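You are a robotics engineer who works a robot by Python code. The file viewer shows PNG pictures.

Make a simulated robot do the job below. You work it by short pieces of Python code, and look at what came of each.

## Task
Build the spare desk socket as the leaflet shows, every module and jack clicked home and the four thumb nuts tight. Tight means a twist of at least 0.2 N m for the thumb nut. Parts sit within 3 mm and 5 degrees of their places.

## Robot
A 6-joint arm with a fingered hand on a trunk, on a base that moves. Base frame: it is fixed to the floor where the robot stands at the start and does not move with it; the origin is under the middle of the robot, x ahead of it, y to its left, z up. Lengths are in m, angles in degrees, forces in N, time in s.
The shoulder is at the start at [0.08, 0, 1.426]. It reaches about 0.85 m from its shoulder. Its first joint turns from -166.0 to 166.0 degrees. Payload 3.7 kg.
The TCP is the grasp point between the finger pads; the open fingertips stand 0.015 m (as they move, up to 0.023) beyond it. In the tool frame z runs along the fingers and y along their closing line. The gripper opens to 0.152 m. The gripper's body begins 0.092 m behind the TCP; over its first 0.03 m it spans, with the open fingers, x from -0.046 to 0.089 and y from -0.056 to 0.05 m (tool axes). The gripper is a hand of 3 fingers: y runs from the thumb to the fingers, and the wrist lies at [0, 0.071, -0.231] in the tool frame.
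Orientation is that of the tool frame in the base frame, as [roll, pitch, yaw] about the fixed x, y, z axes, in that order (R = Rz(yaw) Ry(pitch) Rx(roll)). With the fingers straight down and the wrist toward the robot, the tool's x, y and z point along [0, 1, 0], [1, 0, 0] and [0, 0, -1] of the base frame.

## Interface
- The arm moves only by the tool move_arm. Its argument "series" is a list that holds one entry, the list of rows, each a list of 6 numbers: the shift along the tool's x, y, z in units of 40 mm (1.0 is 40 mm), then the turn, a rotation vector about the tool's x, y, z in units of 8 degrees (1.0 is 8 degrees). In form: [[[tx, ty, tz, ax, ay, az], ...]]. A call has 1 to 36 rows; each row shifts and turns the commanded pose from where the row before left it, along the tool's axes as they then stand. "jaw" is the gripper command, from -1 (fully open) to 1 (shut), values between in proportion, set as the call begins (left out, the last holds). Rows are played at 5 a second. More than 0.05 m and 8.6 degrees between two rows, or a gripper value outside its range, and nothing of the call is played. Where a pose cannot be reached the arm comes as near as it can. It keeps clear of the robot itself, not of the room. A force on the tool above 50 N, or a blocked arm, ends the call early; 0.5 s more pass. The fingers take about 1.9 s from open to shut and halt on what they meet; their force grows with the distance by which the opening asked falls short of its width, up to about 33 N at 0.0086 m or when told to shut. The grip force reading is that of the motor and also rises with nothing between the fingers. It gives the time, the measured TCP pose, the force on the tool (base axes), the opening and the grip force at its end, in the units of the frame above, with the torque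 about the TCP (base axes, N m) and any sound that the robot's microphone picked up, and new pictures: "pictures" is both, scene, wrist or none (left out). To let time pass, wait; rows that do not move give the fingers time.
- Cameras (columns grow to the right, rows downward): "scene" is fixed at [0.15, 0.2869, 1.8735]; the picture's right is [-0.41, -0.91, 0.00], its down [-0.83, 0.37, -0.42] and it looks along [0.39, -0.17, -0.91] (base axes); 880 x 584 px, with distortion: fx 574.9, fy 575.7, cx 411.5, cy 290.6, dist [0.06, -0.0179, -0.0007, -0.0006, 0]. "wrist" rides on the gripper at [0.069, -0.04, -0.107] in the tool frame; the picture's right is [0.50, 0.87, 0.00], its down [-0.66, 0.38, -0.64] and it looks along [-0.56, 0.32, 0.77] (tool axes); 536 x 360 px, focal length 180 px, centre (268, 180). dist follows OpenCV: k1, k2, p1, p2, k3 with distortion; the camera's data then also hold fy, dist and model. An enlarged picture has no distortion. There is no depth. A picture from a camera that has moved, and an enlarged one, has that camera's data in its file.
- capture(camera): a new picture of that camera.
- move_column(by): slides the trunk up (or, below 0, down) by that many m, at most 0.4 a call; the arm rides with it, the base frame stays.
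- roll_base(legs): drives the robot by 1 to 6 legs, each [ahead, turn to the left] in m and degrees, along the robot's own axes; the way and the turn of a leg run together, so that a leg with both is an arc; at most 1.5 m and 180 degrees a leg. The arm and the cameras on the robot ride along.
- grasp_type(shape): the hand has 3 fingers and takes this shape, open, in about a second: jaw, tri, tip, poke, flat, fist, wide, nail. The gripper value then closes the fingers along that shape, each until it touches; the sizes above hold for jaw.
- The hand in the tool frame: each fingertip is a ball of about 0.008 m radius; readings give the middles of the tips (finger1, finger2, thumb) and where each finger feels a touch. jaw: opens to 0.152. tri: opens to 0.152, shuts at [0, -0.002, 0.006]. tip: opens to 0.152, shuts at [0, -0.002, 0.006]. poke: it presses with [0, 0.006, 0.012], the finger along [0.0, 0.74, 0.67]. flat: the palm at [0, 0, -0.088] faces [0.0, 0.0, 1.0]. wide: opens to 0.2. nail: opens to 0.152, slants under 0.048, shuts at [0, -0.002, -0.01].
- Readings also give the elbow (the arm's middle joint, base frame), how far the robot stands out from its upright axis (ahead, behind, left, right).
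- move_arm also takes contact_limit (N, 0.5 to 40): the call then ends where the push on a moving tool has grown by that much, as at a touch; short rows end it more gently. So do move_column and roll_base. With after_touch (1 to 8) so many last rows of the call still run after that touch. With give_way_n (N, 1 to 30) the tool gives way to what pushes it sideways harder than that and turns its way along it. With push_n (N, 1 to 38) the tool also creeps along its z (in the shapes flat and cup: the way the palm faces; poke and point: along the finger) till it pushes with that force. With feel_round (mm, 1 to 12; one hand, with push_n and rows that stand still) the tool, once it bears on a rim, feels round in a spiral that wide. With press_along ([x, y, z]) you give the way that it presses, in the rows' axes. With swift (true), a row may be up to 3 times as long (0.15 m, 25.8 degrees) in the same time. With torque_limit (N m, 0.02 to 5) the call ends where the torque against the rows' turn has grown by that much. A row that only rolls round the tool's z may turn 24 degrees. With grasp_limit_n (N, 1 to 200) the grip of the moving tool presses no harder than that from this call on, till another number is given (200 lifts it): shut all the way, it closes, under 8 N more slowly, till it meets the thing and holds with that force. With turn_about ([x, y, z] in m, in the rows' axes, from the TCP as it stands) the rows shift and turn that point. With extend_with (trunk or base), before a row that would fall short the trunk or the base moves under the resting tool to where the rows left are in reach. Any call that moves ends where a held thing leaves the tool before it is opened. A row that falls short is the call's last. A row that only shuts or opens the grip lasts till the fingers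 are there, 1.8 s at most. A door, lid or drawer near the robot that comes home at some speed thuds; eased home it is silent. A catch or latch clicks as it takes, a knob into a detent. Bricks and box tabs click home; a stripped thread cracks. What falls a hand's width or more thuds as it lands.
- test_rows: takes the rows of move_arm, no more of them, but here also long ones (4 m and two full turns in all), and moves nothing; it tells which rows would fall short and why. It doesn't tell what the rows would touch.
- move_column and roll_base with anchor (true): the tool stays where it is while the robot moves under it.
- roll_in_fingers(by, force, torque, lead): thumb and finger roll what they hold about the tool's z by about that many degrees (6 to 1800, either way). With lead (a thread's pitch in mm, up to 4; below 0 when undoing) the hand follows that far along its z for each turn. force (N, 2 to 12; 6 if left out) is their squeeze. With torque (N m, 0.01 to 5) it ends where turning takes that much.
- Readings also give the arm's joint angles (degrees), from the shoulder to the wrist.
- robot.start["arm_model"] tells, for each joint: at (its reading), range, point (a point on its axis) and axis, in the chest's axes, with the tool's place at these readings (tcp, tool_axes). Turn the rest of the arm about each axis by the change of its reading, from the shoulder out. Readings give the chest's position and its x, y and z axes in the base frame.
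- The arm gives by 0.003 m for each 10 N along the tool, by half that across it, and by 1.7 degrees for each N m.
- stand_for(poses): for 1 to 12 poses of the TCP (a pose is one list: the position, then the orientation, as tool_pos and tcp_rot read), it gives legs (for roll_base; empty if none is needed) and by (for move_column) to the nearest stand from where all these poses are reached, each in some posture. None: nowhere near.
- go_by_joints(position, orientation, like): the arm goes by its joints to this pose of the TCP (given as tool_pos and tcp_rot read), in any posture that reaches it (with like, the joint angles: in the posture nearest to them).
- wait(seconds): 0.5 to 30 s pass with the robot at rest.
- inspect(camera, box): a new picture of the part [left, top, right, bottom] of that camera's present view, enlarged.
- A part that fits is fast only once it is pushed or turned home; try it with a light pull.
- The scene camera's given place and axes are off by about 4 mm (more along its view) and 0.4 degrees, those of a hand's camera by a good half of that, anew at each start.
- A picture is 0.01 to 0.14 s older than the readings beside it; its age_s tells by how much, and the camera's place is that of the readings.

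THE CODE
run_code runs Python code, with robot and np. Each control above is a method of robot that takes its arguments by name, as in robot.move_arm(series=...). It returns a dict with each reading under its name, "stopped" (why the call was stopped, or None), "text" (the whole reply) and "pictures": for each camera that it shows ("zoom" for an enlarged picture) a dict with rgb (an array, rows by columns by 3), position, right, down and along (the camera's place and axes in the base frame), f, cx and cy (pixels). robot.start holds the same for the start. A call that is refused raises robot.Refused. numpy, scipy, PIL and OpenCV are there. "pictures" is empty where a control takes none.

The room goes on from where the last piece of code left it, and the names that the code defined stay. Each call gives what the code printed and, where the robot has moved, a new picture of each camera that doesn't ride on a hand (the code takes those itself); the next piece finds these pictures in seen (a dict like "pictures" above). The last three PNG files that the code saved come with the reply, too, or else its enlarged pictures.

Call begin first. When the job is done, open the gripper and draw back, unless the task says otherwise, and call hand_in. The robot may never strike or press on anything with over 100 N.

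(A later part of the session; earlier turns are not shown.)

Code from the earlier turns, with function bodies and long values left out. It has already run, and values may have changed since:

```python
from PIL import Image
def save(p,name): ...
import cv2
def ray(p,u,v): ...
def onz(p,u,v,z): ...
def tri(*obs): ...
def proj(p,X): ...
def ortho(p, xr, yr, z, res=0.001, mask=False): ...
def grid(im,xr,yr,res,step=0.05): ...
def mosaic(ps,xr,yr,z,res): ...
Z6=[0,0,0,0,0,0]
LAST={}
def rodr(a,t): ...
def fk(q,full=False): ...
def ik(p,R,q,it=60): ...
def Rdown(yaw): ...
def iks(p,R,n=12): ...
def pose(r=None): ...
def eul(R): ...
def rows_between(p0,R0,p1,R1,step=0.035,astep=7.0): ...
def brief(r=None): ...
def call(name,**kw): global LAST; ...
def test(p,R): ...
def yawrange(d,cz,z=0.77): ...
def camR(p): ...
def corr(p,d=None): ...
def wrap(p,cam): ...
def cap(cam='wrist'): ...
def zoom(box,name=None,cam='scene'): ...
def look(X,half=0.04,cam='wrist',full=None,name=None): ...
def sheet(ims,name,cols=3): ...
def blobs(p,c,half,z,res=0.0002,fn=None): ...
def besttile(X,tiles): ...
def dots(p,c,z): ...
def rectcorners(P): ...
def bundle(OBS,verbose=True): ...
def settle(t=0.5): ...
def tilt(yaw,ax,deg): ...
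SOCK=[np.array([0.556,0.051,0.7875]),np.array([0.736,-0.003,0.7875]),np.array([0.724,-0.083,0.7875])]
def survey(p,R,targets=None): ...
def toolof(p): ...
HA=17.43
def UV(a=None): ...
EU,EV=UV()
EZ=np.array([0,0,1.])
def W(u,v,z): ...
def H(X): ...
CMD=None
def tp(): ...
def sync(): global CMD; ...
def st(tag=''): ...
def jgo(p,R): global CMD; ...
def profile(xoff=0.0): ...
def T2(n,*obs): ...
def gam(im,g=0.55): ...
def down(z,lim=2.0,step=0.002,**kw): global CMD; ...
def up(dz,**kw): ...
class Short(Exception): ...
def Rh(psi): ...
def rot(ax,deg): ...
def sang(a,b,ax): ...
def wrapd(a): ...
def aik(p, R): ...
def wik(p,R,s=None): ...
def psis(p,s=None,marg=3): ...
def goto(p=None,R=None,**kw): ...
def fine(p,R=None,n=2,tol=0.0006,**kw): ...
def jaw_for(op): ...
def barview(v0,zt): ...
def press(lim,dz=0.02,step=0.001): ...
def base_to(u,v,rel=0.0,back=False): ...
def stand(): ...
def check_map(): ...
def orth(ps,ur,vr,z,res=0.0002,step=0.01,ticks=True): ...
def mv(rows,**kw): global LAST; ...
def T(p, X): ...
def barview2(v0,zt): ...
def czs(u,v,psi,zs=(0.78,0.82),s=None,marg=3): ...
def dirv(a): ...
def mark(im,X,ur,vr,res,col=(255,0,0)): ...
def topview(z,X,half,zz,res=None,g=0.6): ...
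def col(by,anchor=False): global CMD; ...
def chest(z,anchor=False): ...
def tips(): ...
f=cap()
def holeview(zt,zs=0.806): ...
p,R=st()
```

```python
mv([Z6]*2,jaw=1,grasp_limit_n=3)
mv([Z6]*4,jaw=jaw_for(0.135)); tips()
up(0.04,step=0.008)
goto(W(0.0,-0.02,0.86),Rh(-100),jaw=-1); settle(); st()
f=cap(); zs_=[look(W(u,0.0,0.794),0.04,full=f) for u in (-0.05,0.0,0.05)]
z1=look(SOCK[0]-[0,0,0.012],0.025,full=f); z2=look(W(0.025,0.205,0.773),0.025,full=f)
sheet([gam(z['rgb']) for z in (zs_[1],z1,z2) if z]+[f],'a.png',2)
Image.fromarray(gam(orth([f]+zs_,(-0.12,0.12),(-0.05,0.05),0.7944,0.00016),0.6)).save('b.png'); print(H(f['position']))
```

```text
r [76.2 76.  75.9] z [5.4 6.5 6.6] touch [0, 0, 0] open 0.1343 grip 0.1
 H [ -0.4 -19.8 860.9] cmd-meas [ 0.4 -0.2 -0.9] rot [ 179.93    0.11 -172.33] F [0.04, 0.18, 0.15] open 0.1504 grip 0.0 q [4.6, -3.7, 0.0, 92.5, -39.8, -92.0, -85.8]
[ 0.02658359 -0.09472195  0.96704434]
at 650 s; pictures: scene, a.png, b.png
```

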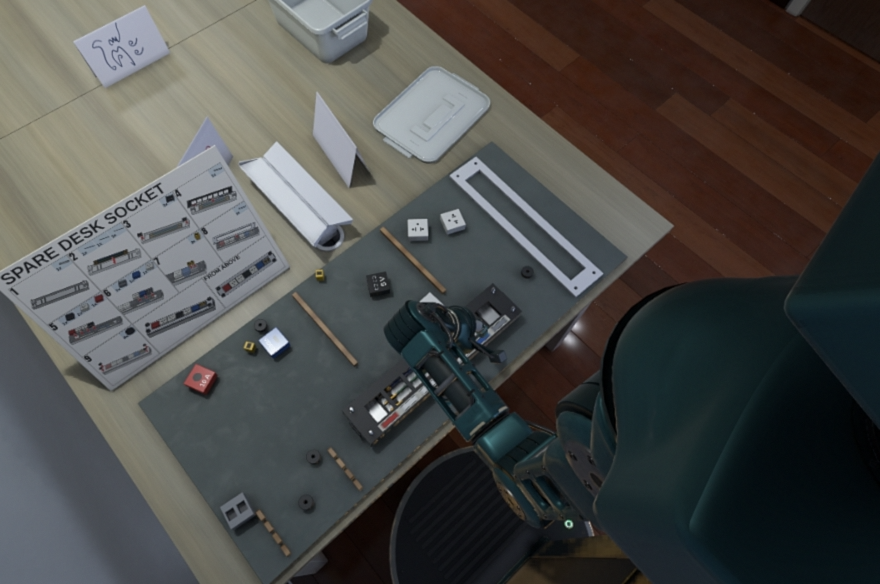

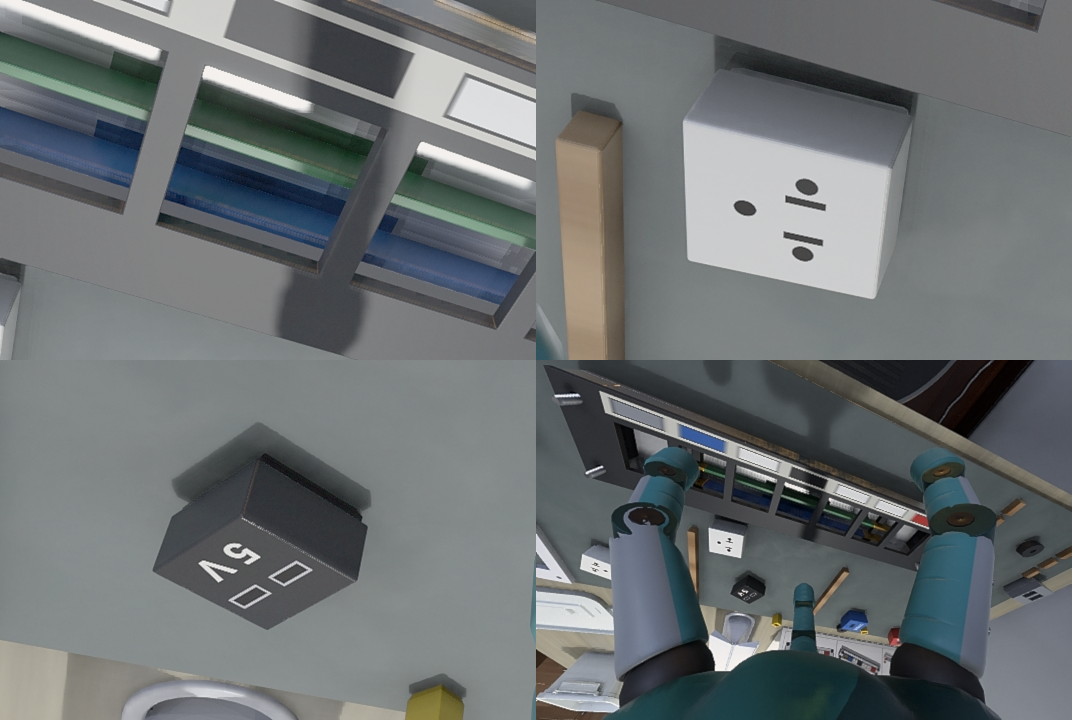

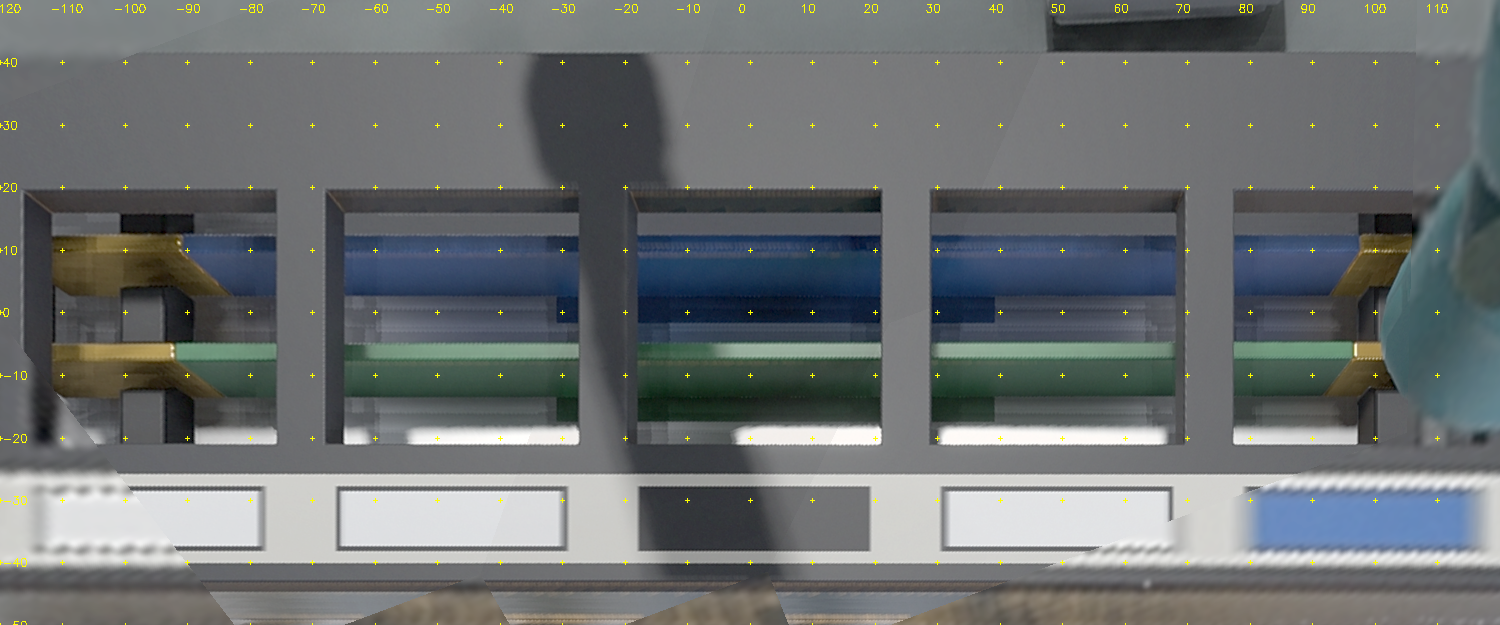

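```python
MOD=dict(red=(-0.366,0.275,25,-0.144),s0=(0.070,0.094,92,-0.096),s1=(0.178,0.250,143,-0.048),black=(0.026,0.205,60,0),s2=(0.249,0.211,-110,0.048),blue=(-0.216,0.245,-90,0.096),data=(-0.448,0.031,-6,0.144))
def standat(u,v,rel=0):
    T_=W(u,v,0);return (T_[0],T_[1],HA+rel,1.4)
def fmt(x): return '-' if x is None else '%.2f-%.2f'%x
def opts(s):
    for n,(u,v,ph,uw) in MOD.items():
        o=[]
        for nm,d in (('th',-90),('f1',30),('f2',150)):
            a=wrapd(ph+d);qa=wik(W(u,v,0.80),Rh(a),s[:3]+(1.2,))[0];qb=wik(W(uw,0,0.83),Rh(d),s[:3]+(1.35,))[0]
            sg=lambda q:'?' if q is None else '+-'[int(q[6]<0)]
            o.append('%s %d%s pick %s place%s %s'%(nm,a,sg(qa),fmt(czs(u,v,a,(0.788,0.815),s)),sg(qb),fmt(czs(uw,0,d,(0.815,0.845),s))))
        print(n,' | '.join(o))
opts(stand()); print(); opts(standat(0.08,-0.33))
```

```text
red th -65? pick - place- 1.41-1.48 | f1 55+ pick 1.10-1.26 place+ 1.23-1.48 | f2 175? pick - place+ -
s0 th 2+ pick 1.13-1.48 place- 1.38-1.48 | f1 122+ pick 1.40-1.40 place+ 1.22-1.48 | f2 -118- pick 1.30-1.46 place+ -
s1 th 53? pick 1.10-1.17 place- 1.34-1.48 | f1 173? pick - place+ 1.23-1.48 | f2 -67- pick 1.10-1.28 place+ -
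black th -30- pick 1.10-1.44 place- 1.30-1.48 | f1 90+ pick 1.26-1.32 place+ 1.24-1.48 | f2 -150- pick - place+ -
s2 th 160? pick - place- 1.27-1.48 | f1 -80- pick 1.10-1.27 place+ 1.25-1.48 | f2 40? pick 1.10-1.18 place+ -
blue th -180? pick - place- 1.25-1.48 | f1 -60- pick 1.10-1.32 place+ 1.26-1.48 | f2 60+ pick 1.10-1.37 place- -
data th -96- pick - place- 1.22-1.48 | f1 24- pick 1.10-1.47 place+ 1.27-1.48 | f2 144+ pick 1.26-1.39 place- -

red th -65? pick - place- 1.47-1.48 | f1 55? pick - place- 1.26-1.48 | f2 175? pick - place+ 1.42-1.48
s0 th 2+ pick - place- 1.47-1.48 | f1 122+ pick 1.42-1.48 place- - | f2 -118- pick 1.42-1.48 place+ 1.45-1.48
s1 th 53+ pick 1.11-1.39 place- 1.46-1.48 | f1 173- pick - place+ - | f2 -67- pick 1.10-1.40 place+ 1.47-1.48
black th -30- pick 1.10-1.47 place- 1.44-1.48 | f1 90+ pick 1.23-1.42 place+ 1.25-1.48 | f2 -150- pick - place+ -
s2 th 160- pick - place- 1.41-1.48 | f1 -80- pick 1.12-1.42 place+ 1.26-1.48 | f2 40+ pick 1.12-1.41 place+ -
blue th -180? pick - place- 1.37-1.48 | f1 -60- pick 1.10-1.19 place+ 1.25-1.48 | f2 60+ pick 1.10-1.33 place+ -
data th -96? pick - place- 1.33-1.48 | f1 24- pick 1.10-1.28 place+ 1.24-1.48 | f2 144? pick 1.10-1.15 place+ -
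at 650 s; pictures: none, as the robot has not moved
```

```python
def sq(im,c,ang,size,ur,vr,res,col=(0,255,255)):
    a=np.radians(ang);sx,sy=(size,size) if np.isscalar(size) else size
    P=[np.array(c[:2])+np.array([np.cos(a),np.sin(a)])*i*sx/2+np.array([-np.sin(a),np.cos(a)])*j*sy/2 for i,j in ((1,1),(-1,1),(-1,-1),(1,-1))]
    for q in P: cv2.circle(im,(int(round((q[0]-ur[0])/res*4)),int(round((vr[1]-q[1])/res*4))),10,col,1,cv2.LINE_AA,2)
    return im
def fitsq(pics,c,ang,size,z,search=0.004,frac=0.75,sides=(0,1,2,3),dang=8):
    # edge fit of a rectangle on plane z; returns centre(u,v), angle, sizes, strengths
    sx,sy=(size,size) if np.isscalar(size) else size
    res=0.0001;h=max(sx,sy)*0.75+search+0.003;ur=(c[0]-h,c[0]+h);vr=(c[1]-h,c[1]+h)
    im=np.sqrt(orth(pics,ur,vr,z,res,ticks=False).astype(np.float32))
    im=cv2.GaussianBlur(im,(0,0),1.5)
    gx=cv2.Sobel(im,cv2.CV_32F,1,0);gy=-cv2.Sobel(im,cv2.CV_32F,0,1)
    offs=np.arange(-search,search,res/2);best=None
    for A in np.arange(ang-dang,ang+dang+.01,0.2):
        tot=0;o=[]
        for k in range(4):
            a=np.radians(A+90*k);n=np.array([np.cos(a),np.sin(a)]);t=np.array([-n[1],n[0]])
            d,l=(sx/2,sy/2) if k%2==0 else (sy/2,sx/2)
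            S=np.linspace(-l*frac,l*frac,40)
            P=np.array(c[:2])+(d+offs)[:,None,None]*n+S[None,:,None]*t
            X=((P[...,0]-ur[0])/res).astype(np.float32);Y=((vr[1]-P[...,1])/res).astype(np.float32)
            g=cv2.remap(gx,X,Y,cv2.INTER_LINEAR)*n[0]+cv2.remap(gy,X,Y,cv2.INTER_LINEAR)*n[1]
            sc=np.sqrt(np.linalg.norm(g,axis=2)).mean(1);i=int(sc.argmax());o.append((d+offs[i],sc[i]));tot+=sc[i]*(k in sides)
        if best is None or tot>best[0]: best=(tot,A,o)
    _,A,o=best;a=np.radians(A);n=np.array([np.cos(a),np.sin(a)]);t=np.array([-n[1],n[0]])
    cc=np.array(c[:2])+n*(o[0][0]-o[2][0])/2+t*(o[1][0]-o[3][0])/2
    return cc,A,np.array([o[0][0]+o[2][0],o[1][0]+o[3][0]]),np.round([x[1] for x in o],1)
def showfit(pics,fit,z,half=0.04,g=0.6,c0=None):
    c=fit[0] if c0 is None else c0;res=half/280;ur=(c[0]-half,c[0]+half);vr=(c[1]-half,c[1]+half)
    im=np.ascontiguousarray(gam(orth(pics,ur,vr,z,res),g));sq(im,fit[0],fit[1],fit[2],ur,vr,res,(255,0,255))
    zt=pics if isinstance(pics,dict) else pics[0]
    if zt['cam']=='wrist': mark(im,toolof(zt)[0],ur,vr,res)
    return im
def pf(n,f): print(n,(f[0]*1e3).round(1),round(f[1],1),(f[2]*1e3).round(1),f[3])
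goto(W(-0.12,0.10,0.95),Rh(-40))
jgo(W(-0.22,0.16,0.97),Rh(50)); settle(); sync()
goto(W(-0.22,0.17,1.0),Rh(50)); chest(1.36); goto(W(-0.28,0.21,1.0),Rh(50)); chest(1.24)
goto(W(-0.366,0.275,0.84),Rh(55),jaw=jaw_for(0.072)); goto(W(-0.366,0.275,0.822)); settle(); p,R=st()
f=cap(); z=look(W(-0.366,0.275,0.786),0.04,full=f)
ft=fitsq([z,f],(-0.366,0.275),25,0.042,0.786); pf('red',ft)
sheet([showfit([z,f],ft,0.786),f],'a.png',2)
```

```text
chest [0.0739, 0.0765, 1.3601]
chest [0.0755, 0.0749, 1.2396]
 H [-366.6  276.5  822.3] cmd-meas [ 0.6 -1.5 -0.3] rot [-179.9     0.35  -17.62] F [0.16, -0.02, 0.26] open 0.0717 grip 0.1 q [-23.1, 52.9, 0.0, 42.8, 23.2, -62.4, 142.9]
red [-363.3  274.9] 25.0 [43.2 43.3] [1.8 1.3 2.7 2.6]
at 668 s; pictures: scene, a.png
```

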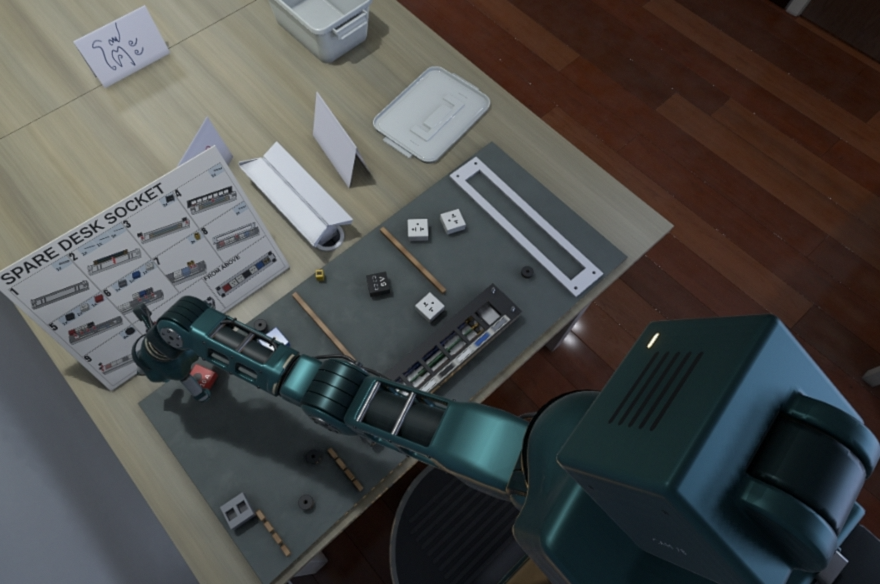

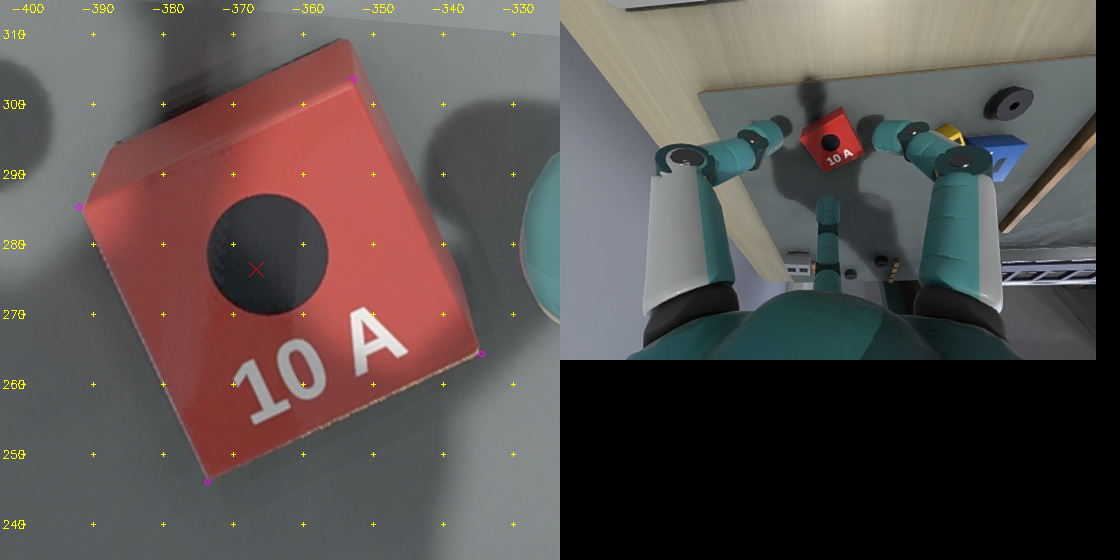

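```python
def ntouch(): return sum(x is not None for x in (LAST.get('touch') or []))
def closein(ops,lim=8,verbose=True):
    for op in ops:
        mv([Z6]*4,jaw=jaw_for(op),grasp_limit_n=lim)
        if verbose: print(op,end='');tips()
        if ntouch()==3 and LAST['grip_force']>0.8: break
    mv([Z6]*4,jaw=1,grasp_limit_n=lim); settle(); tips()
def P3(c,z): return W(c[0],c[1],z)
sync()
goto(P3(ft[0],0.822)+dirv(25)*0.004,Rh(ft[1]+30))
goto(np.r_[CMD[0][:2],0.786],step=0.003,contact_limit=2); settle(); p,R=st()
closein((0.056,0.052,0.048,0.044,0.040)); print(LAST.get('touch'))
f=cap(); z=look(W(-0.366,0.275,0.786),0.04,full=f)
ft=fitsq([z,f],ft[0],25,0.043,0.786,0.006); pf('red',ft); print(H(toolof(f)[0]))
sheet([showfit([z,f],ft,0.786),f],'a.png',2)
```

```text
H [-359.2  273.9  785.8] cmd-meas [-0.5  2.7  0.2] rot [-179.98   -0.2   -17.71] F [-0.31, -0.09, 0.06] open 0.0718 grip 0.1 q [-22.7, 52.4, 0.0, 36.0, 24.9, -55.7, 138.8]
0.056  r [35.6 35.8 36.1] z [5.9 6.8 6.9] touch [0, 0, 0] open 0.0564 grip 0.0
0.052  r [33.9 34.4 34.6] z [5.5 6.  5.6] touch [0, 0, 0] open 0.0538 grip 0.0
0.048  r [29.5 32.5 32.8] z [5.4 6.2 6. ] touch [0, 1, 1] open 0.0483 grip 4.4
0.044  r [25.9 30.8 32.9] z [3.4 6.3 5.6] touch [1, 1, 1] open 0.0469 grip 7.9
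  r [25.9 30.8 32.9] z [3.4 6.3 5.6] touch [1, 1, 1] open 0.047 grip 8.5
[[0.0177, 0.0101, 0.0033], [-0.0243, 0.0112, 0.0064], [-0.0029, -0.0269, 0.006]]
red [-362.7  276.7] 25.2 [42.9 50.1] [2.  1.7 2.6 2.2]
[-0.35905784  0.2738127   0.78565498]
at 679 s; pictures: scene, a.png
```

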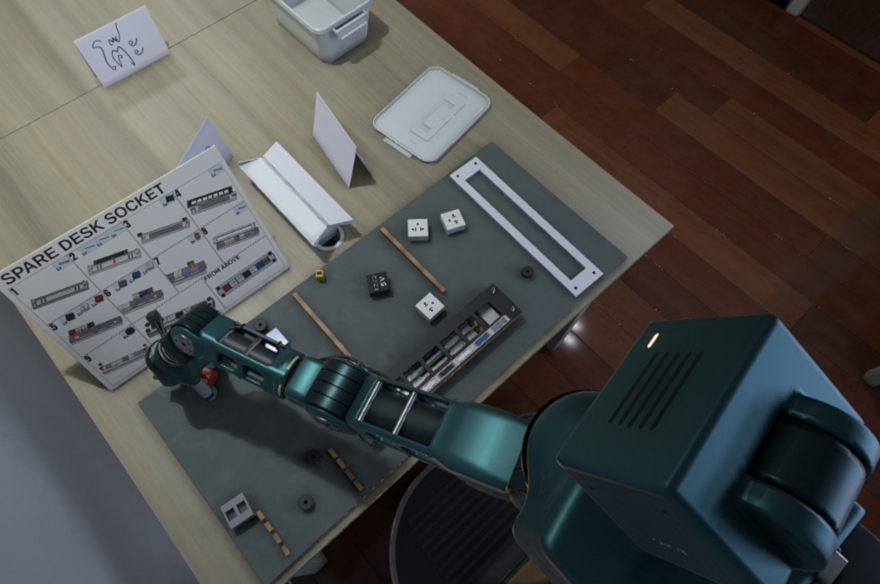

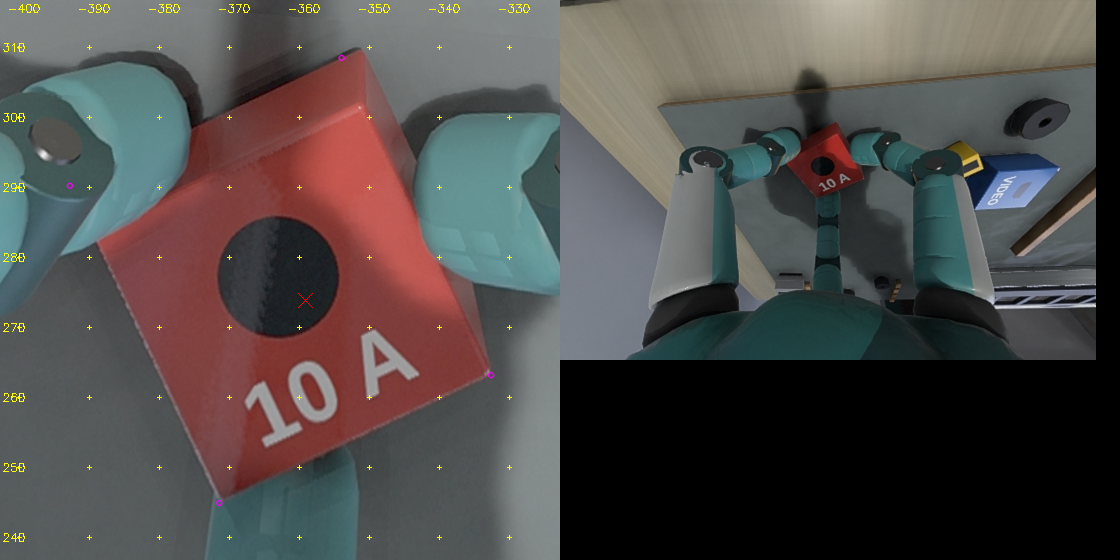

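```python
def fitsq(pics,c,ang,size,z,search=0.004,frac=0.75,dang=6,tol=0.0013,sgn=None):
    sx,sy=(size,size) if np.isscalar(size) else size
    res=0.0001;h=max(sx,sy)*0.75+search+0.003;ur=(c[0]-h,c[0]+h);vr=(c[1]-h,c[1]+h)
    im=np.sqrt(orth(pics,ur,vr,z,res,ticks=False).astype(np.float32))
    im=cv2.GaussianBlur(im,(0,0),1.5)
    gx=cv2.Sobel(im,cv2.CV_32F,1,0);gy=-cv2.Sobel(im,cv2.CV_32F,0,1)
    offs=np.arange(-search,search,res);best=None;ok=np.abs(offs[:,None]+offs[None,:])<tol
    for A in np.arange(ang-dang,ang+dang+.01,0.2):
        SC=[]
        for k in range(4):
            a=np.radians(A+90*k);n=np.array([np.cos(a),np.sin(a)]);t=np.array([-n[1],n[0]])
            d,l=(sx/2,sy/2) if k%2==0 else (sy/2,sx/2)
            S=np.linspace(-l*frac,l*frac,40)
            P=np.array(c[:2])+(d+offs)[:,None,None]*n+S[None,:,None]*t
            X=((P[...,0]-ur[0])/res).astype(np.float32);Y=((vr[1]-P[...,1])/res).astype(np.float32)
            g=cv2.remap(gx,X,Y,cv2.INTER_LINEAR)*n[0]+cv2.remap(gy,X,Y,cv2.INTER_LINEAR)*n[1]
            SC.append(np.sqrt(np.linalg.norm(g,axis=2)).mean(1))
        o=[None]*4;tot=0
        for k,d in ((0,sx/2),(1,sy/2)):
            M=(SC[k][:,None]+SC[k+2][None,:])*ok;i,j=np.unravel_index(M.argmax(),M.shape);tot+=M[i,j]
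            o[k]=(d+offs[i],SC[k][i]);o[k+2]=(d+offs[j],SC[k+2][j])
        if best is None or tot>best[0]: best=(tot,A,o)
    _,A,o=best;a=np.radians(A);n=np.array([np.cos(a),np.sin(a)]);t=np.array([-n[1],n[0]])
    cc=np.array(c[:2])+n*(o[0][0]-o[2][0])/2+t*(o[1][0]-o[3][0])/2
    return cc,A,np.array([o[0][0]+o[2][0],o[1][0]+o[3][0]]),np.round([x[1] for x in o],1)
ZC=0.7950
def inhand(k,dz=0.0,ang=0,ref=None):
    # measure held module against window k
    uw=0.048*(k-4);p,R=tp();f=cap()
    zm=look(p+[0,0,-0.004],0.04,full=f)
    fm=fitsq([zm,f],H(p)[:2]+[-0.003,0],ang,0.043,p[2]+dz,0.005); pf('module',fm)
    ims=[showfit([zm,f],fm,p[2]+dz)]
    zw=look(W(uw+0.02,0.01,ZC),0.055,full=f)
    ur=(uw-0.04,uw+0.09);vr=(-0.047,0.047);res=0.000168
    im=np.ascontiguousarray(gam(orth([zw,f],ur,vr,ZC,res),0.55))
    for j in range(0,2): sq(im,(uw+0.048*j,0),0,0.040,ur,vr,res)
    sq(im,fm[0],fm[1],0.040,ur,vr,res,(255,0,255)); ims.append(im)
    Image.fromarray(np.hstack([i[:559] for i in ims])).save('a.png'); print('tcp',(H(p)*1e3).round(1),'cam',(H(f['position'])*1e3).round(1))
    return fm,f,zm,zw
sync(); up(0.045,step=0.01); tips()
goto(W(-0.28,0.19,0.845),Rh(45),step=0.02); chest(1.33)
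goto(W(-0.1418,0.0,0.85),Rh(30),step=0.02,astep=4); tips()
fine(W(-0.1418,0.0,0.826),Rh(30),step=0.008); p,R=st(); tips()
fm,f,zm,zw=inhand(1)
```

```text
r [25.9 31.6 32.9] z [3.4 4.9 5.6] touch [1, 1, 1] open 0.0473 grip 7.4
chest [0.075, 0.0749, 1.3294]
  r [27.1 30.7 32.9] z [4.8 6.  5.6] touch [1, 1, 1] open 0.0467 grip 7.8
 H [-141.8   -1.6  825.9] cmd-meas [0. 0. 0.] rot [-179.9     0.1   -42.44] F [0.27, 0.15, -0.32] open 0.0471 grip 7.6 q [-3.6, -12.0, 0.0, 124.6, 17.7, -76.4, 154.3]
  r [27.1 30.7 32.9] z [4.8 6.  5.6] touch [1, 1, 1] open 0.0471 grip 7.6
module [-144.2   -1.3] 0.8 [42.6 42.9] [2.8 2.1 2.7 2. ]
tcp [-141.8   -1.6  825.9] cam [-101.5   66.8  932.1]
at 691 s; pictures: scene, a.png
```

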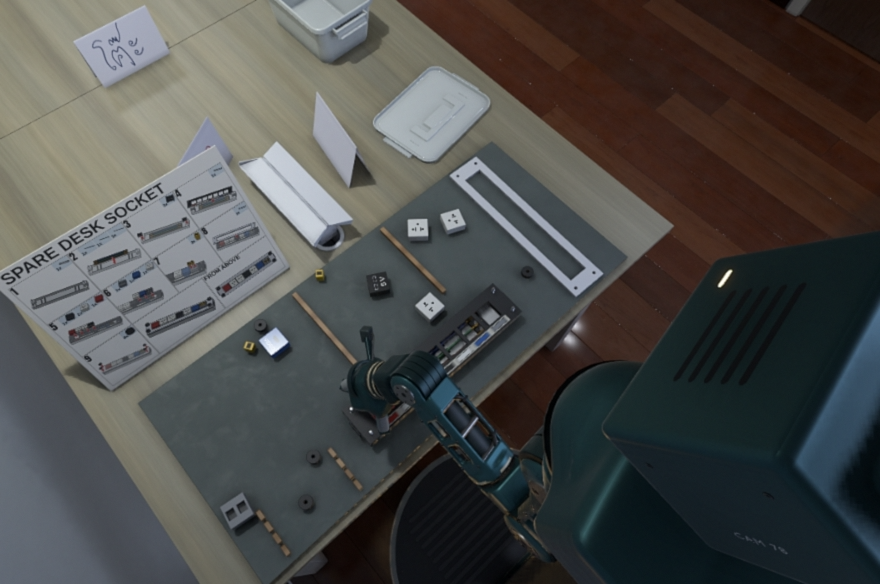

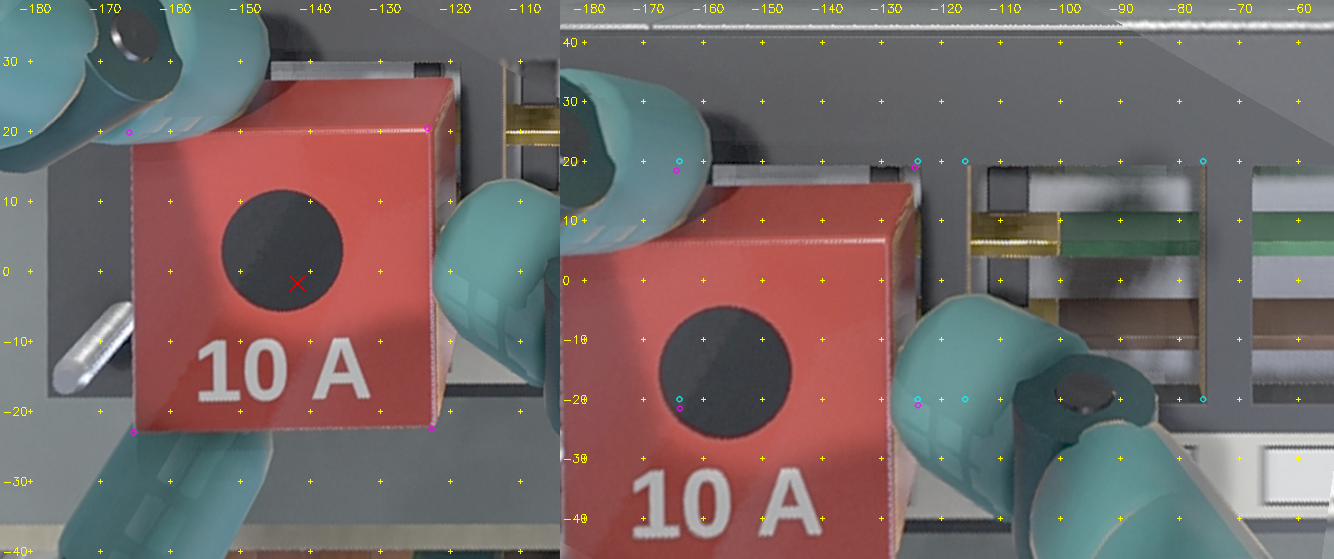

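```python
def trim(du,dv,da,about=None):
    p,R=CMD;about=p if about is None else about;Q=rot(EZ,da)
    goto(about+Q@(p-about)+EU*du*1e-3+EV*dv*1e-3,Q@R,tail=1)
trim(0.7,0.7,-0.8)
r=down(0.810,3.0,0.0008); p,R=st(); tips(); print(r['text'][-300:])
fm,f,zm,zw=inhand(1)
```

```text
>> heard: snap
stop: stopped in row 20: the force on the tool changed by as much as was asked; the commanded pose now lies on the row's line, as far along as the tool got
 H [-141.1   -1.2  814.8] cmd-meas [0. 0. 0.] rot [-179.97    0.07  -43.19] F [-0.55, -0.5, 2.01] open 0.0472 grip 8.1 q [-3.6, -12.6, 0.0, 122.3, 17.4, -73.5, 154.1]
  r [25.8 30.7 30.7] z [4.6 6.  6.2] touch [1, 1, 1] open 0.0472 grip 8.1
0.304]
chest position: [0.0747, 0.0746, 1.3294]
chest axes: [[0.9578, 0.2873, 0.0003], [-0.2873, 0.9578, 0.0001], [-0.0003, -0.0001, 1.0]]
heard: snap
stopped in row 20: the force on the tool changed by as much as was asked; the commanded pose now lies on the row's line, as far along as the tool got
module [-143.7   -1.7] -0.2 [42.6 44. ] [2.8 2.1 2.9 2.4]
tcp [-141.1   -1.2  814.8] cam [-100.    66.8  921. ]
at 697 s; pictures: scene, a.png
```

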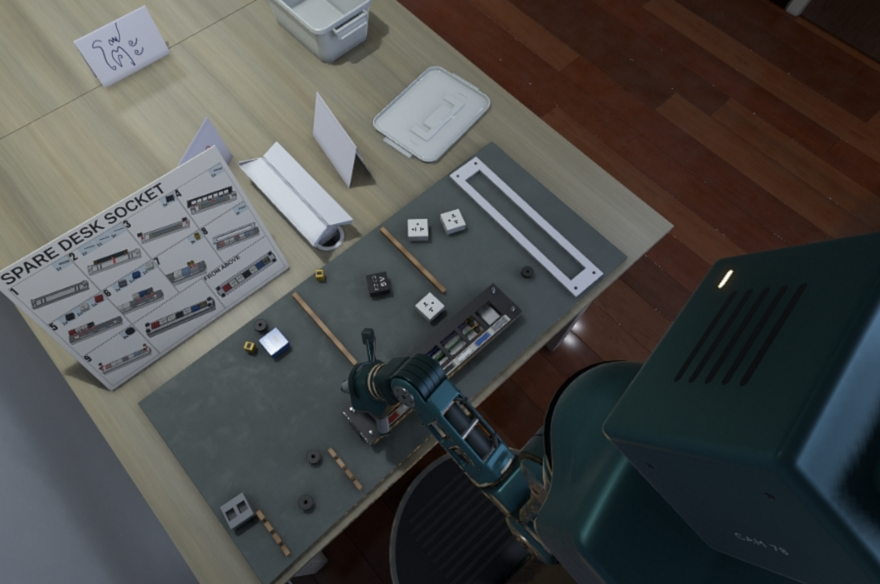

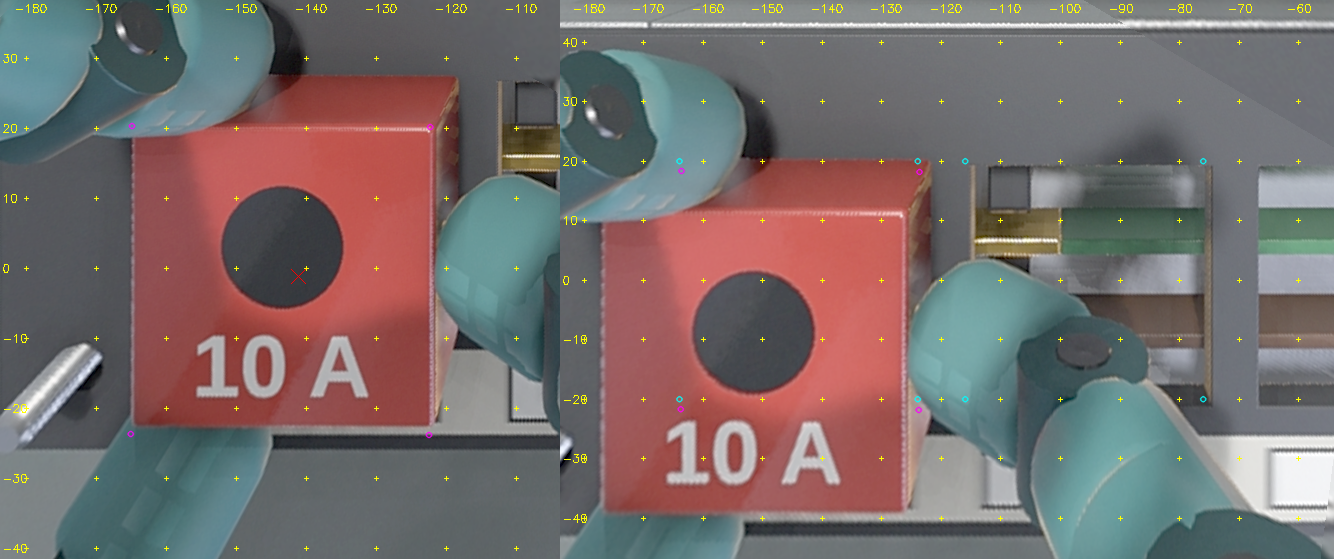

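```python
settle(3); print('F0',LAST['mean force'])
s1=look(W(-0.1875,0,0.795),0.04,cam='scene')
up(0.002,step=0.0005); settle(3); print('F1',LAST['mean force']); tips()
f=cap(); z1=look(W(-0.11,0.03,ZC),0.04,full=f)
r=down(0.811,5.0,0.0005); st()
f=cap(); z2=look(W(-0.11,0.03,ZC),0.04,full=f)
sheet([gam(z1['rgb']),gam(z2['rgb'])],'a.png',2)
mv([Z6]*2,jaw=1,grasp_limit_n=2); mv([Z6]*3,jaw=jaw_for(0.062)); tips()
up(0.03,step=0.008)
goto(W(-0.1436,-0.0008,0.842),jaw=0.9)
mv([Z6]*3,jaw=0.9)
press(12,0.018,0.001); up(0.03)
```

```text
F0 [-0.47, -0.22, 1.84]
F1 [-0.79, 1.4, -1.27]
  r [25.8 31.8 32.2] z [4.6 5.8 5.5] touch [1, 1, 1] open 0.047 grip 8.3
stop: stopped in row 9: the force on the tool changed by as much as was asked; the commanded pose now lies on the row's line, as far along as the tool got
 H [-140.5    0.4  814.2] cmd-meas [0. 0. 0.] rot [-179.7     0.15  -43.24] F [0.37, 0.83, 0.92] open 0.0476 grip 7.8 q [-3.5, -12.6, 0.0, 122.3, 17.6, -73.4, 154.0]
  r [37.4 37.4 39.2] z [6.  6.4 6. ] touch [0, 0, 0] open 0.0613 grip 0.0
stop: stopped in row 18: the force on the tool changed by as much as was asked; the commanded pose now lies on the row's line, as far along as the tool got
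press 12 [-143.6   -1.2  828.1] [0.45, -0.33, 2.15] [[0.0078, 0.0097, 0.0147], [-0.0076, 0.0087, 0.0146], [-0.001, -0.014, 0.0157]] None
at 718 s; pictures: scene, a.png
```

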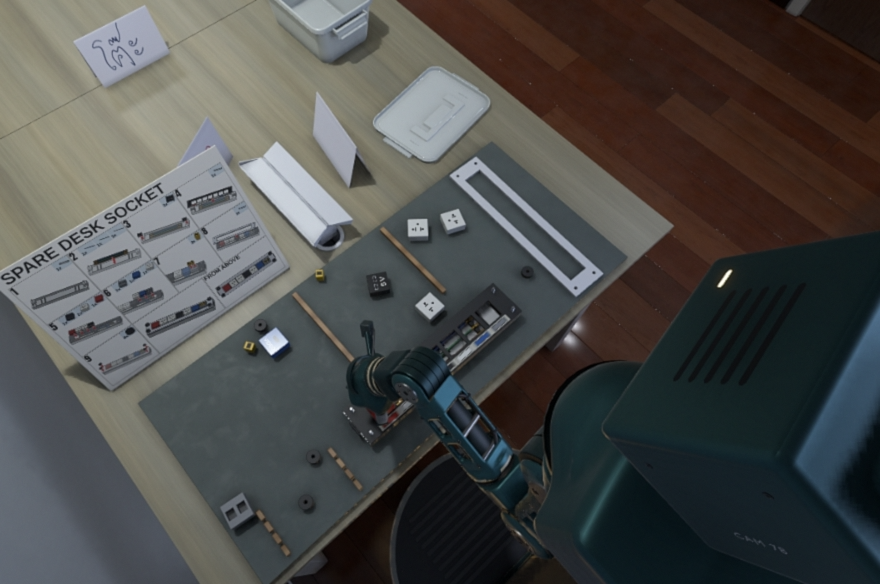

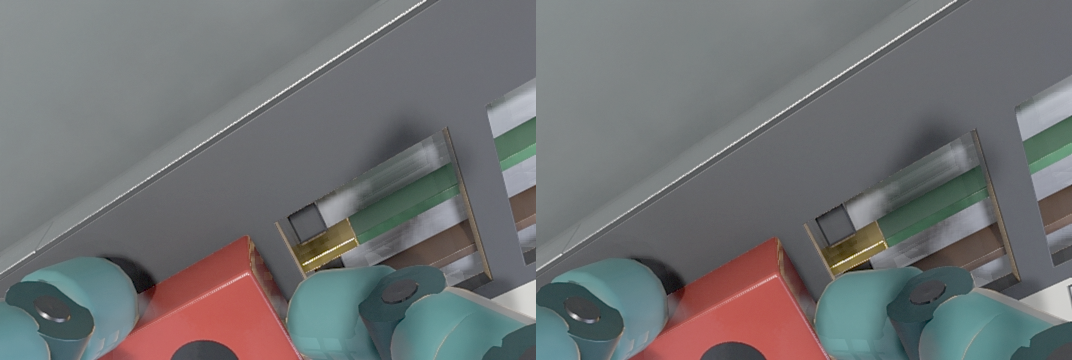

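```python
for cz in (1.38,1.39,1.40,1.41,1.42):
    print(cz,[round(wik(W(0.069,0.098,z),Rh(122),stand()[:3]+(cz,))[1]) for z in (0.786,0.80,0.815,0.83)])
up(0.02); chest(1.40)
def approach(name,c,phi,psi,zh=0.818,op=0.072):
    goto(P3(c,zh+0.012),None,jaw=jaw_for(op)) if False else None
    goto(P3(c,zh)+dirv(phi)*0.003,Rh(psi),jaw=jaw_for(op)); settle(); p,R=st()
    f=cap(); z=look(P3(c,0.786),0.04,full=f)
    ft=fitsq([z,f],c,phi,0.043,0.786,0.006); pf(name,ft)
    sheet([showfit([z,f],ft,0.786),f],'a.png',2); return ft
goto(W(0.069,0.098,0.85),Rh(85),jaw=jaw_for(0.072))
goto(W(0.069,0.098,0.83),Rh(105))
ft=approach('s0',(0.069,0.094),92,122,0.815)
```

```text
1.38 [8, 3, -2, -6]
1.39 [12, 6, 1, -3]
1.4 [-3, 10, 4, 0]
1.41 [-9, 7, 8, 3]
1.42 [-16, -7, 13, 6]
chest [0.075, 0.0765, 1.398]
 H [ 69.4  95.6 815.3] cmd-meas [-0.5  1.4 -0.3] rot [-179.9     0.23   49.39] F [0.35, -0.16, 0.5] open 0.0719 grip 0.0 q [27.7, 35.0, 0.0, 41.5, 19.9, -111.5, 31.1]
s0 [70.1 91.4] 92.6 [43.1 43.1] [1.8 2.6 4.4 2.5]
at 725 s; pictures: scene, a.png
```

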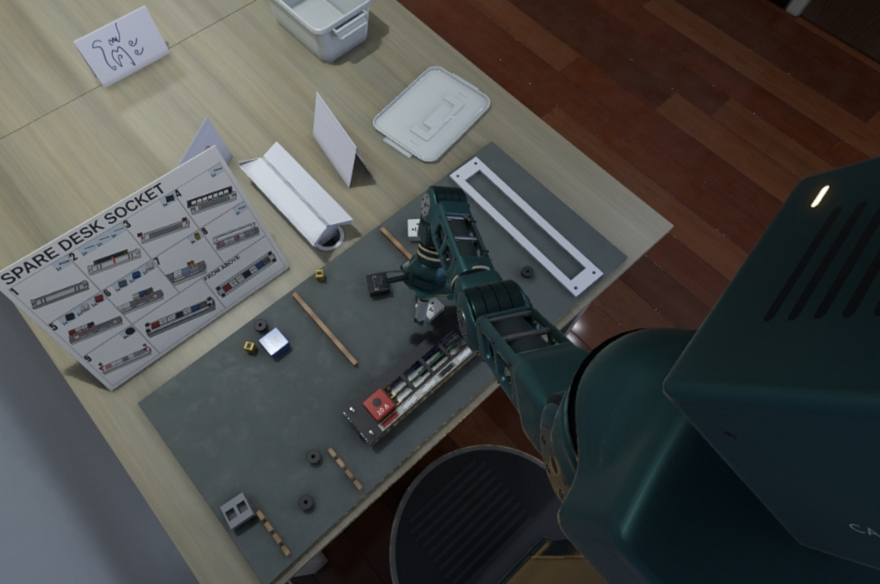

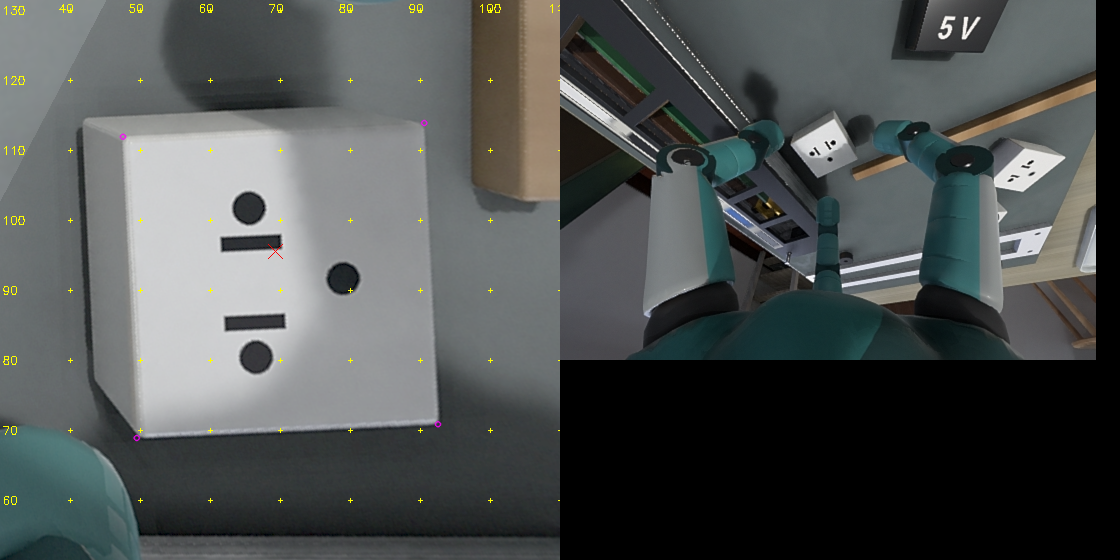

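```python
sync()
goto(P3(ft[0],0.812)+dirv(ft[1])*0.004,Rh(ft[1]+30))
goto(np.r_[CMD[0][:2],0.798],step=0.003,contact_limit=2)
call('move_column',by=-0.012,contact_limit=2); print(LAST['stopped']); settle(); sync(); st()
closein((0.054,0.049,0.045,0.041))
sync(); up(0.008,step=0.004); col(0.04); tips()
goto(W(0.03,0.08,0.845),Rh(80),step=0.02,astep=4)
goto(W(-0.0935,-0.0008,0.85),Rh(30),step=0.02,astep=4); tips()
fine(W(-0.0935,-0.0008,0.827),Rh(30),step=0.008); p,R=st(); tips()
fm,f,zm,zw=inhand(2)
```

```text
None
 H [ 70.1  96.  788.1] cmd-meas [0. 0. 0.] rot [179.96   0.14  49.91] F [-0.56, -0.05, -0.15] open 0.0719 grip 0.1 q [27.7, 37.9, 0.0, 32.2, 18.9, -105.7, 28.4]
0.054  r [34.5 35.6 34.7] z [6.6 6.3 5.8] touch [0, 0, 0] open 0.0539 grip 0.1
0.049  r [28.5 31.9 33.1] z [5.9 6.3 5.9] touch [0, 1, 1] open 0.0461 grip 1.4
0.045  r [26.6 31.9 32.2] z [5.  6.3 6.6] touch [0, 1, 1] open 0.0454 grip 2.0
0.041  r [24.3 31.9 30.8] z [3.9 6.3 6.2] touch [1, 1, 1] open 0.0456 grip 8.4
  r [24.4 31.9 30.8] z [5.5 6.3 6.2] touch [1, 1, 1] open 0.0452 grip 8.2
chest [0.0764, 0.0759, 1.4271]
  r [24.4 31.9 30.8] z [5.5 6.3 6.2] touch [1, 1, 1] open 0.0449 grip 8.6
  r [25.  31.6 30.8] z [5.2 6.6 6.2] touch [1, 1, 1] open 0.0452 grip 7.7
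 H [-94.2  -1.2 826.2] cmd-meas [0. 0. 0.] rot [-179.86    0.11  -42.5 ] F [0.01, -0.21, -0.36] open 0.0457 grip 8.8 q [8.9, -12.9, 0.0, 104.2, 28.1, -61.4, 133.2]
  r [24.4 31.6 30.8] z [3.6 6.6 6.2] touch [1, 1, 1] open 0.0457 grip 8.8
module [-97.1   0. ] -0.2 [42.4 42.5] [1.9 1.9 3.3 2.8]
tcp [-94.2  -1.2 826.2] cam [-53.8  67.2 932.5]
at 748 s; pictures: scene, a.png
```

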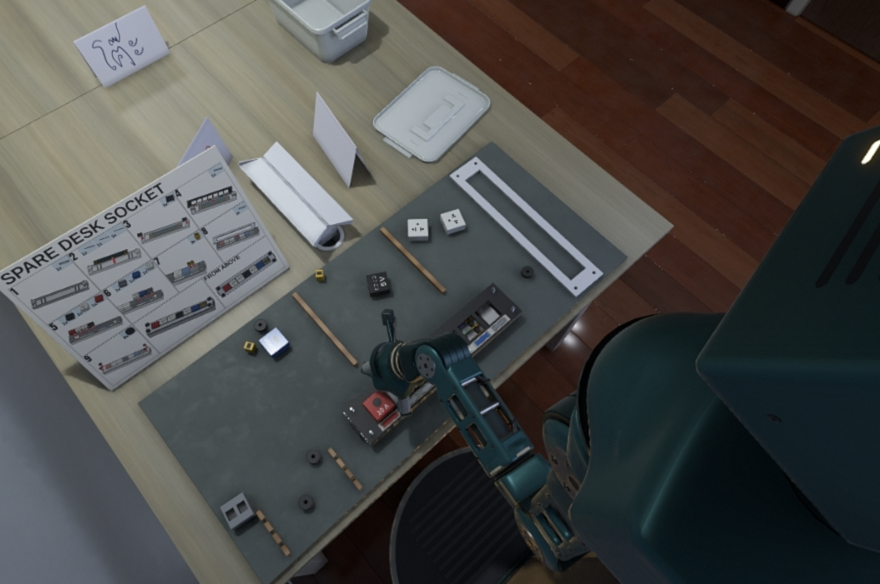

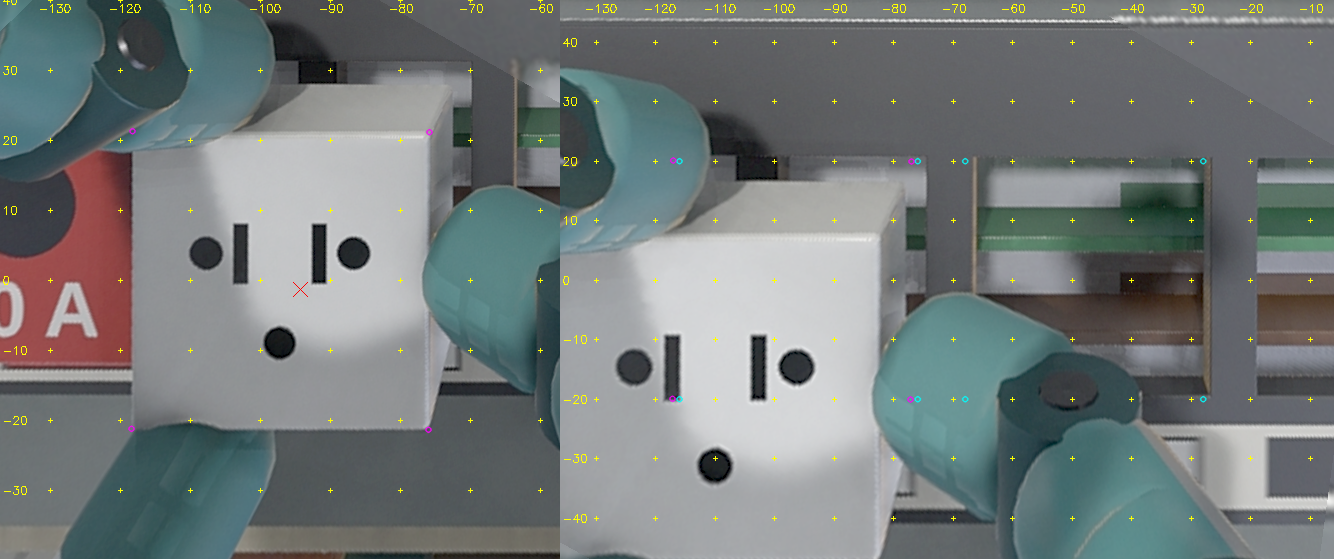

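```python
def zcorr(fit,true,z,cam):
    c=H(cam);k=true/np.mean(fit[2]);return c[:2]+(fit[0]-c[:2])*k, c[2]-(c[2]-z)*k
fw=fitsq([zw,f],(-0.048,0.0),0,0.040,ZC,0.003,dang=1,tol=0.0008); pf('win',fw)
print(zcorr(fw,0.040,ZC,f['position']),zcorr(fm,0.043,p[2],f['position']))
def insert(zseat=0.810):
    r=down(zseat,4.0,0.0008); p,R=st(); tips()
    return 'snap' in r['text']
def release_press(u,v=0.0,op=0.062):
    mv([Z6]*2,jaw=1,grasp_limit_n=2); mv([Z6]*3,jaw=jaw_for(op)); tips()
    up(0.028,step=0.008)
    goto(W(u,v,0.842)); mv([Z6]*3,jaw=0.9)
    press(12,0.018,0.001); up(0.03)
trim(3.0,1.7,0.2)
ok=insert(); print(ok)
if ok: release_press(-0.0955)
```

```text
win [-46.6  -1.1] -0.0 [39.3 39.9] [2.  2.  1.9 0.9]
(array([-0.04647711, -0.0018401 ]), np.float64(0.7936106946142775)) (array([-0.09768302, -0.00082749]), np.float64(0.8248553254110427))
   >> heard: snap
stop: stopped in row 17: the force on the tool changed by as much as was asked; the commanded pose now lies on the row's line, as far along as the tool got
 H [-91.6  -0.7 815.4] cmd-meas [0. 0. 0.] rot [-179.76   -0.    -42.44] F [-0.07, -0.24, 1.15] open 0.045 grip 7.7 q [9.5, -12.4, 0.0, 101.4, 29.0, -59.7, 131.3]
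  r [25.8 31.6 30.8] z [5.6 6.6 6.2] touch [1, 1, 1] open 0.045 grip 7.7
True
  r [38.8 38.7 40.2] z [6.9 6.1 6. ] touch [0, 0, 0] open 0.0619 grip 0.0
stop: stopped in row 18: the force on the tool changed by as much as was asked; the commanded pose now lies on the row's line, as far along as the tool got
press 12 [-95.2   3.3 828.2] [-0.64, 0.22, 2.25] [[0.007, 0.0084, 0.0158], [-0.0072, 0.0091, 0.0155], [0.0, -0.0139, 0.0166]] None
at 765 s; pictures: scene
```

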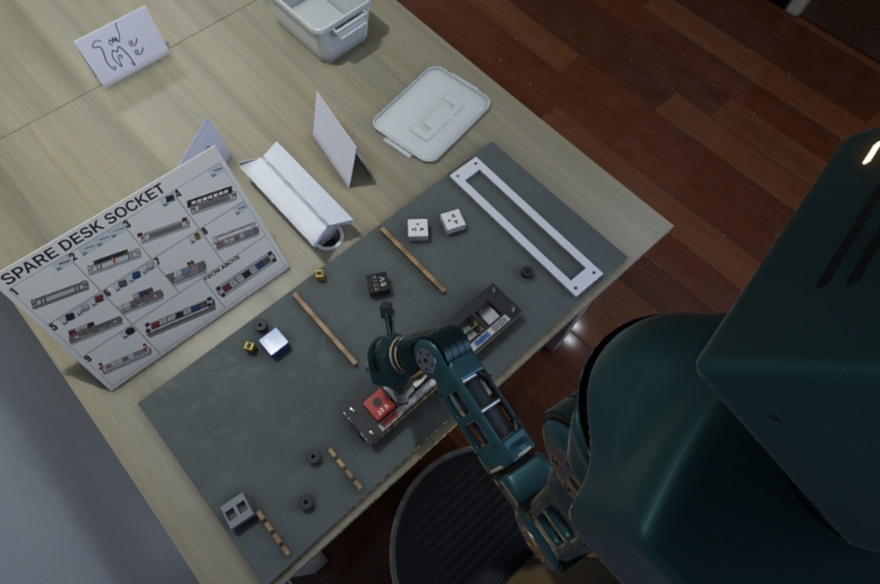

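```python
print(czs(0.249,0.211,-18,(0.786,0.82)),czs(0.249,0.211,10,(0.786,0.82)),czs(-0.02,0.11,80,(0.786,0.83)),czs(-0.02,0.11,110,(0.786,0.83)))
goto(W(0.08,0.12,0.98),Rh(20),jaw=jaw_for(0.072)); chest(1.33); goto(W(0.15,0.16,0.98),Rh(10)); chest(1.235)
goto(W(0.249,0.211,0.84),Rh(-18))
ft=approach('s2',(0.249,0.211),70,-20,0.82)
```

```text
(np.float64(1.1), np.float64(1.3)) (np.float64(1.1), np.float64(1.26)) (np.float64(1.315), np.float64(1.465)) (np.float64(1.4), np.float64(1.43))
chest [0.0759, 0.0748, 1.3303]
chest [0.0753, 0.0744, 1.2362]
 H [249.4 214.  817.9] cmd-meas [ 0.6 -0.2  2.1] rot [-179.92   -0.17  -92.57] F [-0.19, 0.15, -0.12] open 0.0723 grip 0.0 q [35.9, 46.4, 0.0, 56.4, 11.6, -64.3, 161.8]
s2 [248.7 210.1] 68.4 [42.7 42.5] [2.5 3.6 3.6 1.5]
at 775 s; pictures: scene, a.png
```

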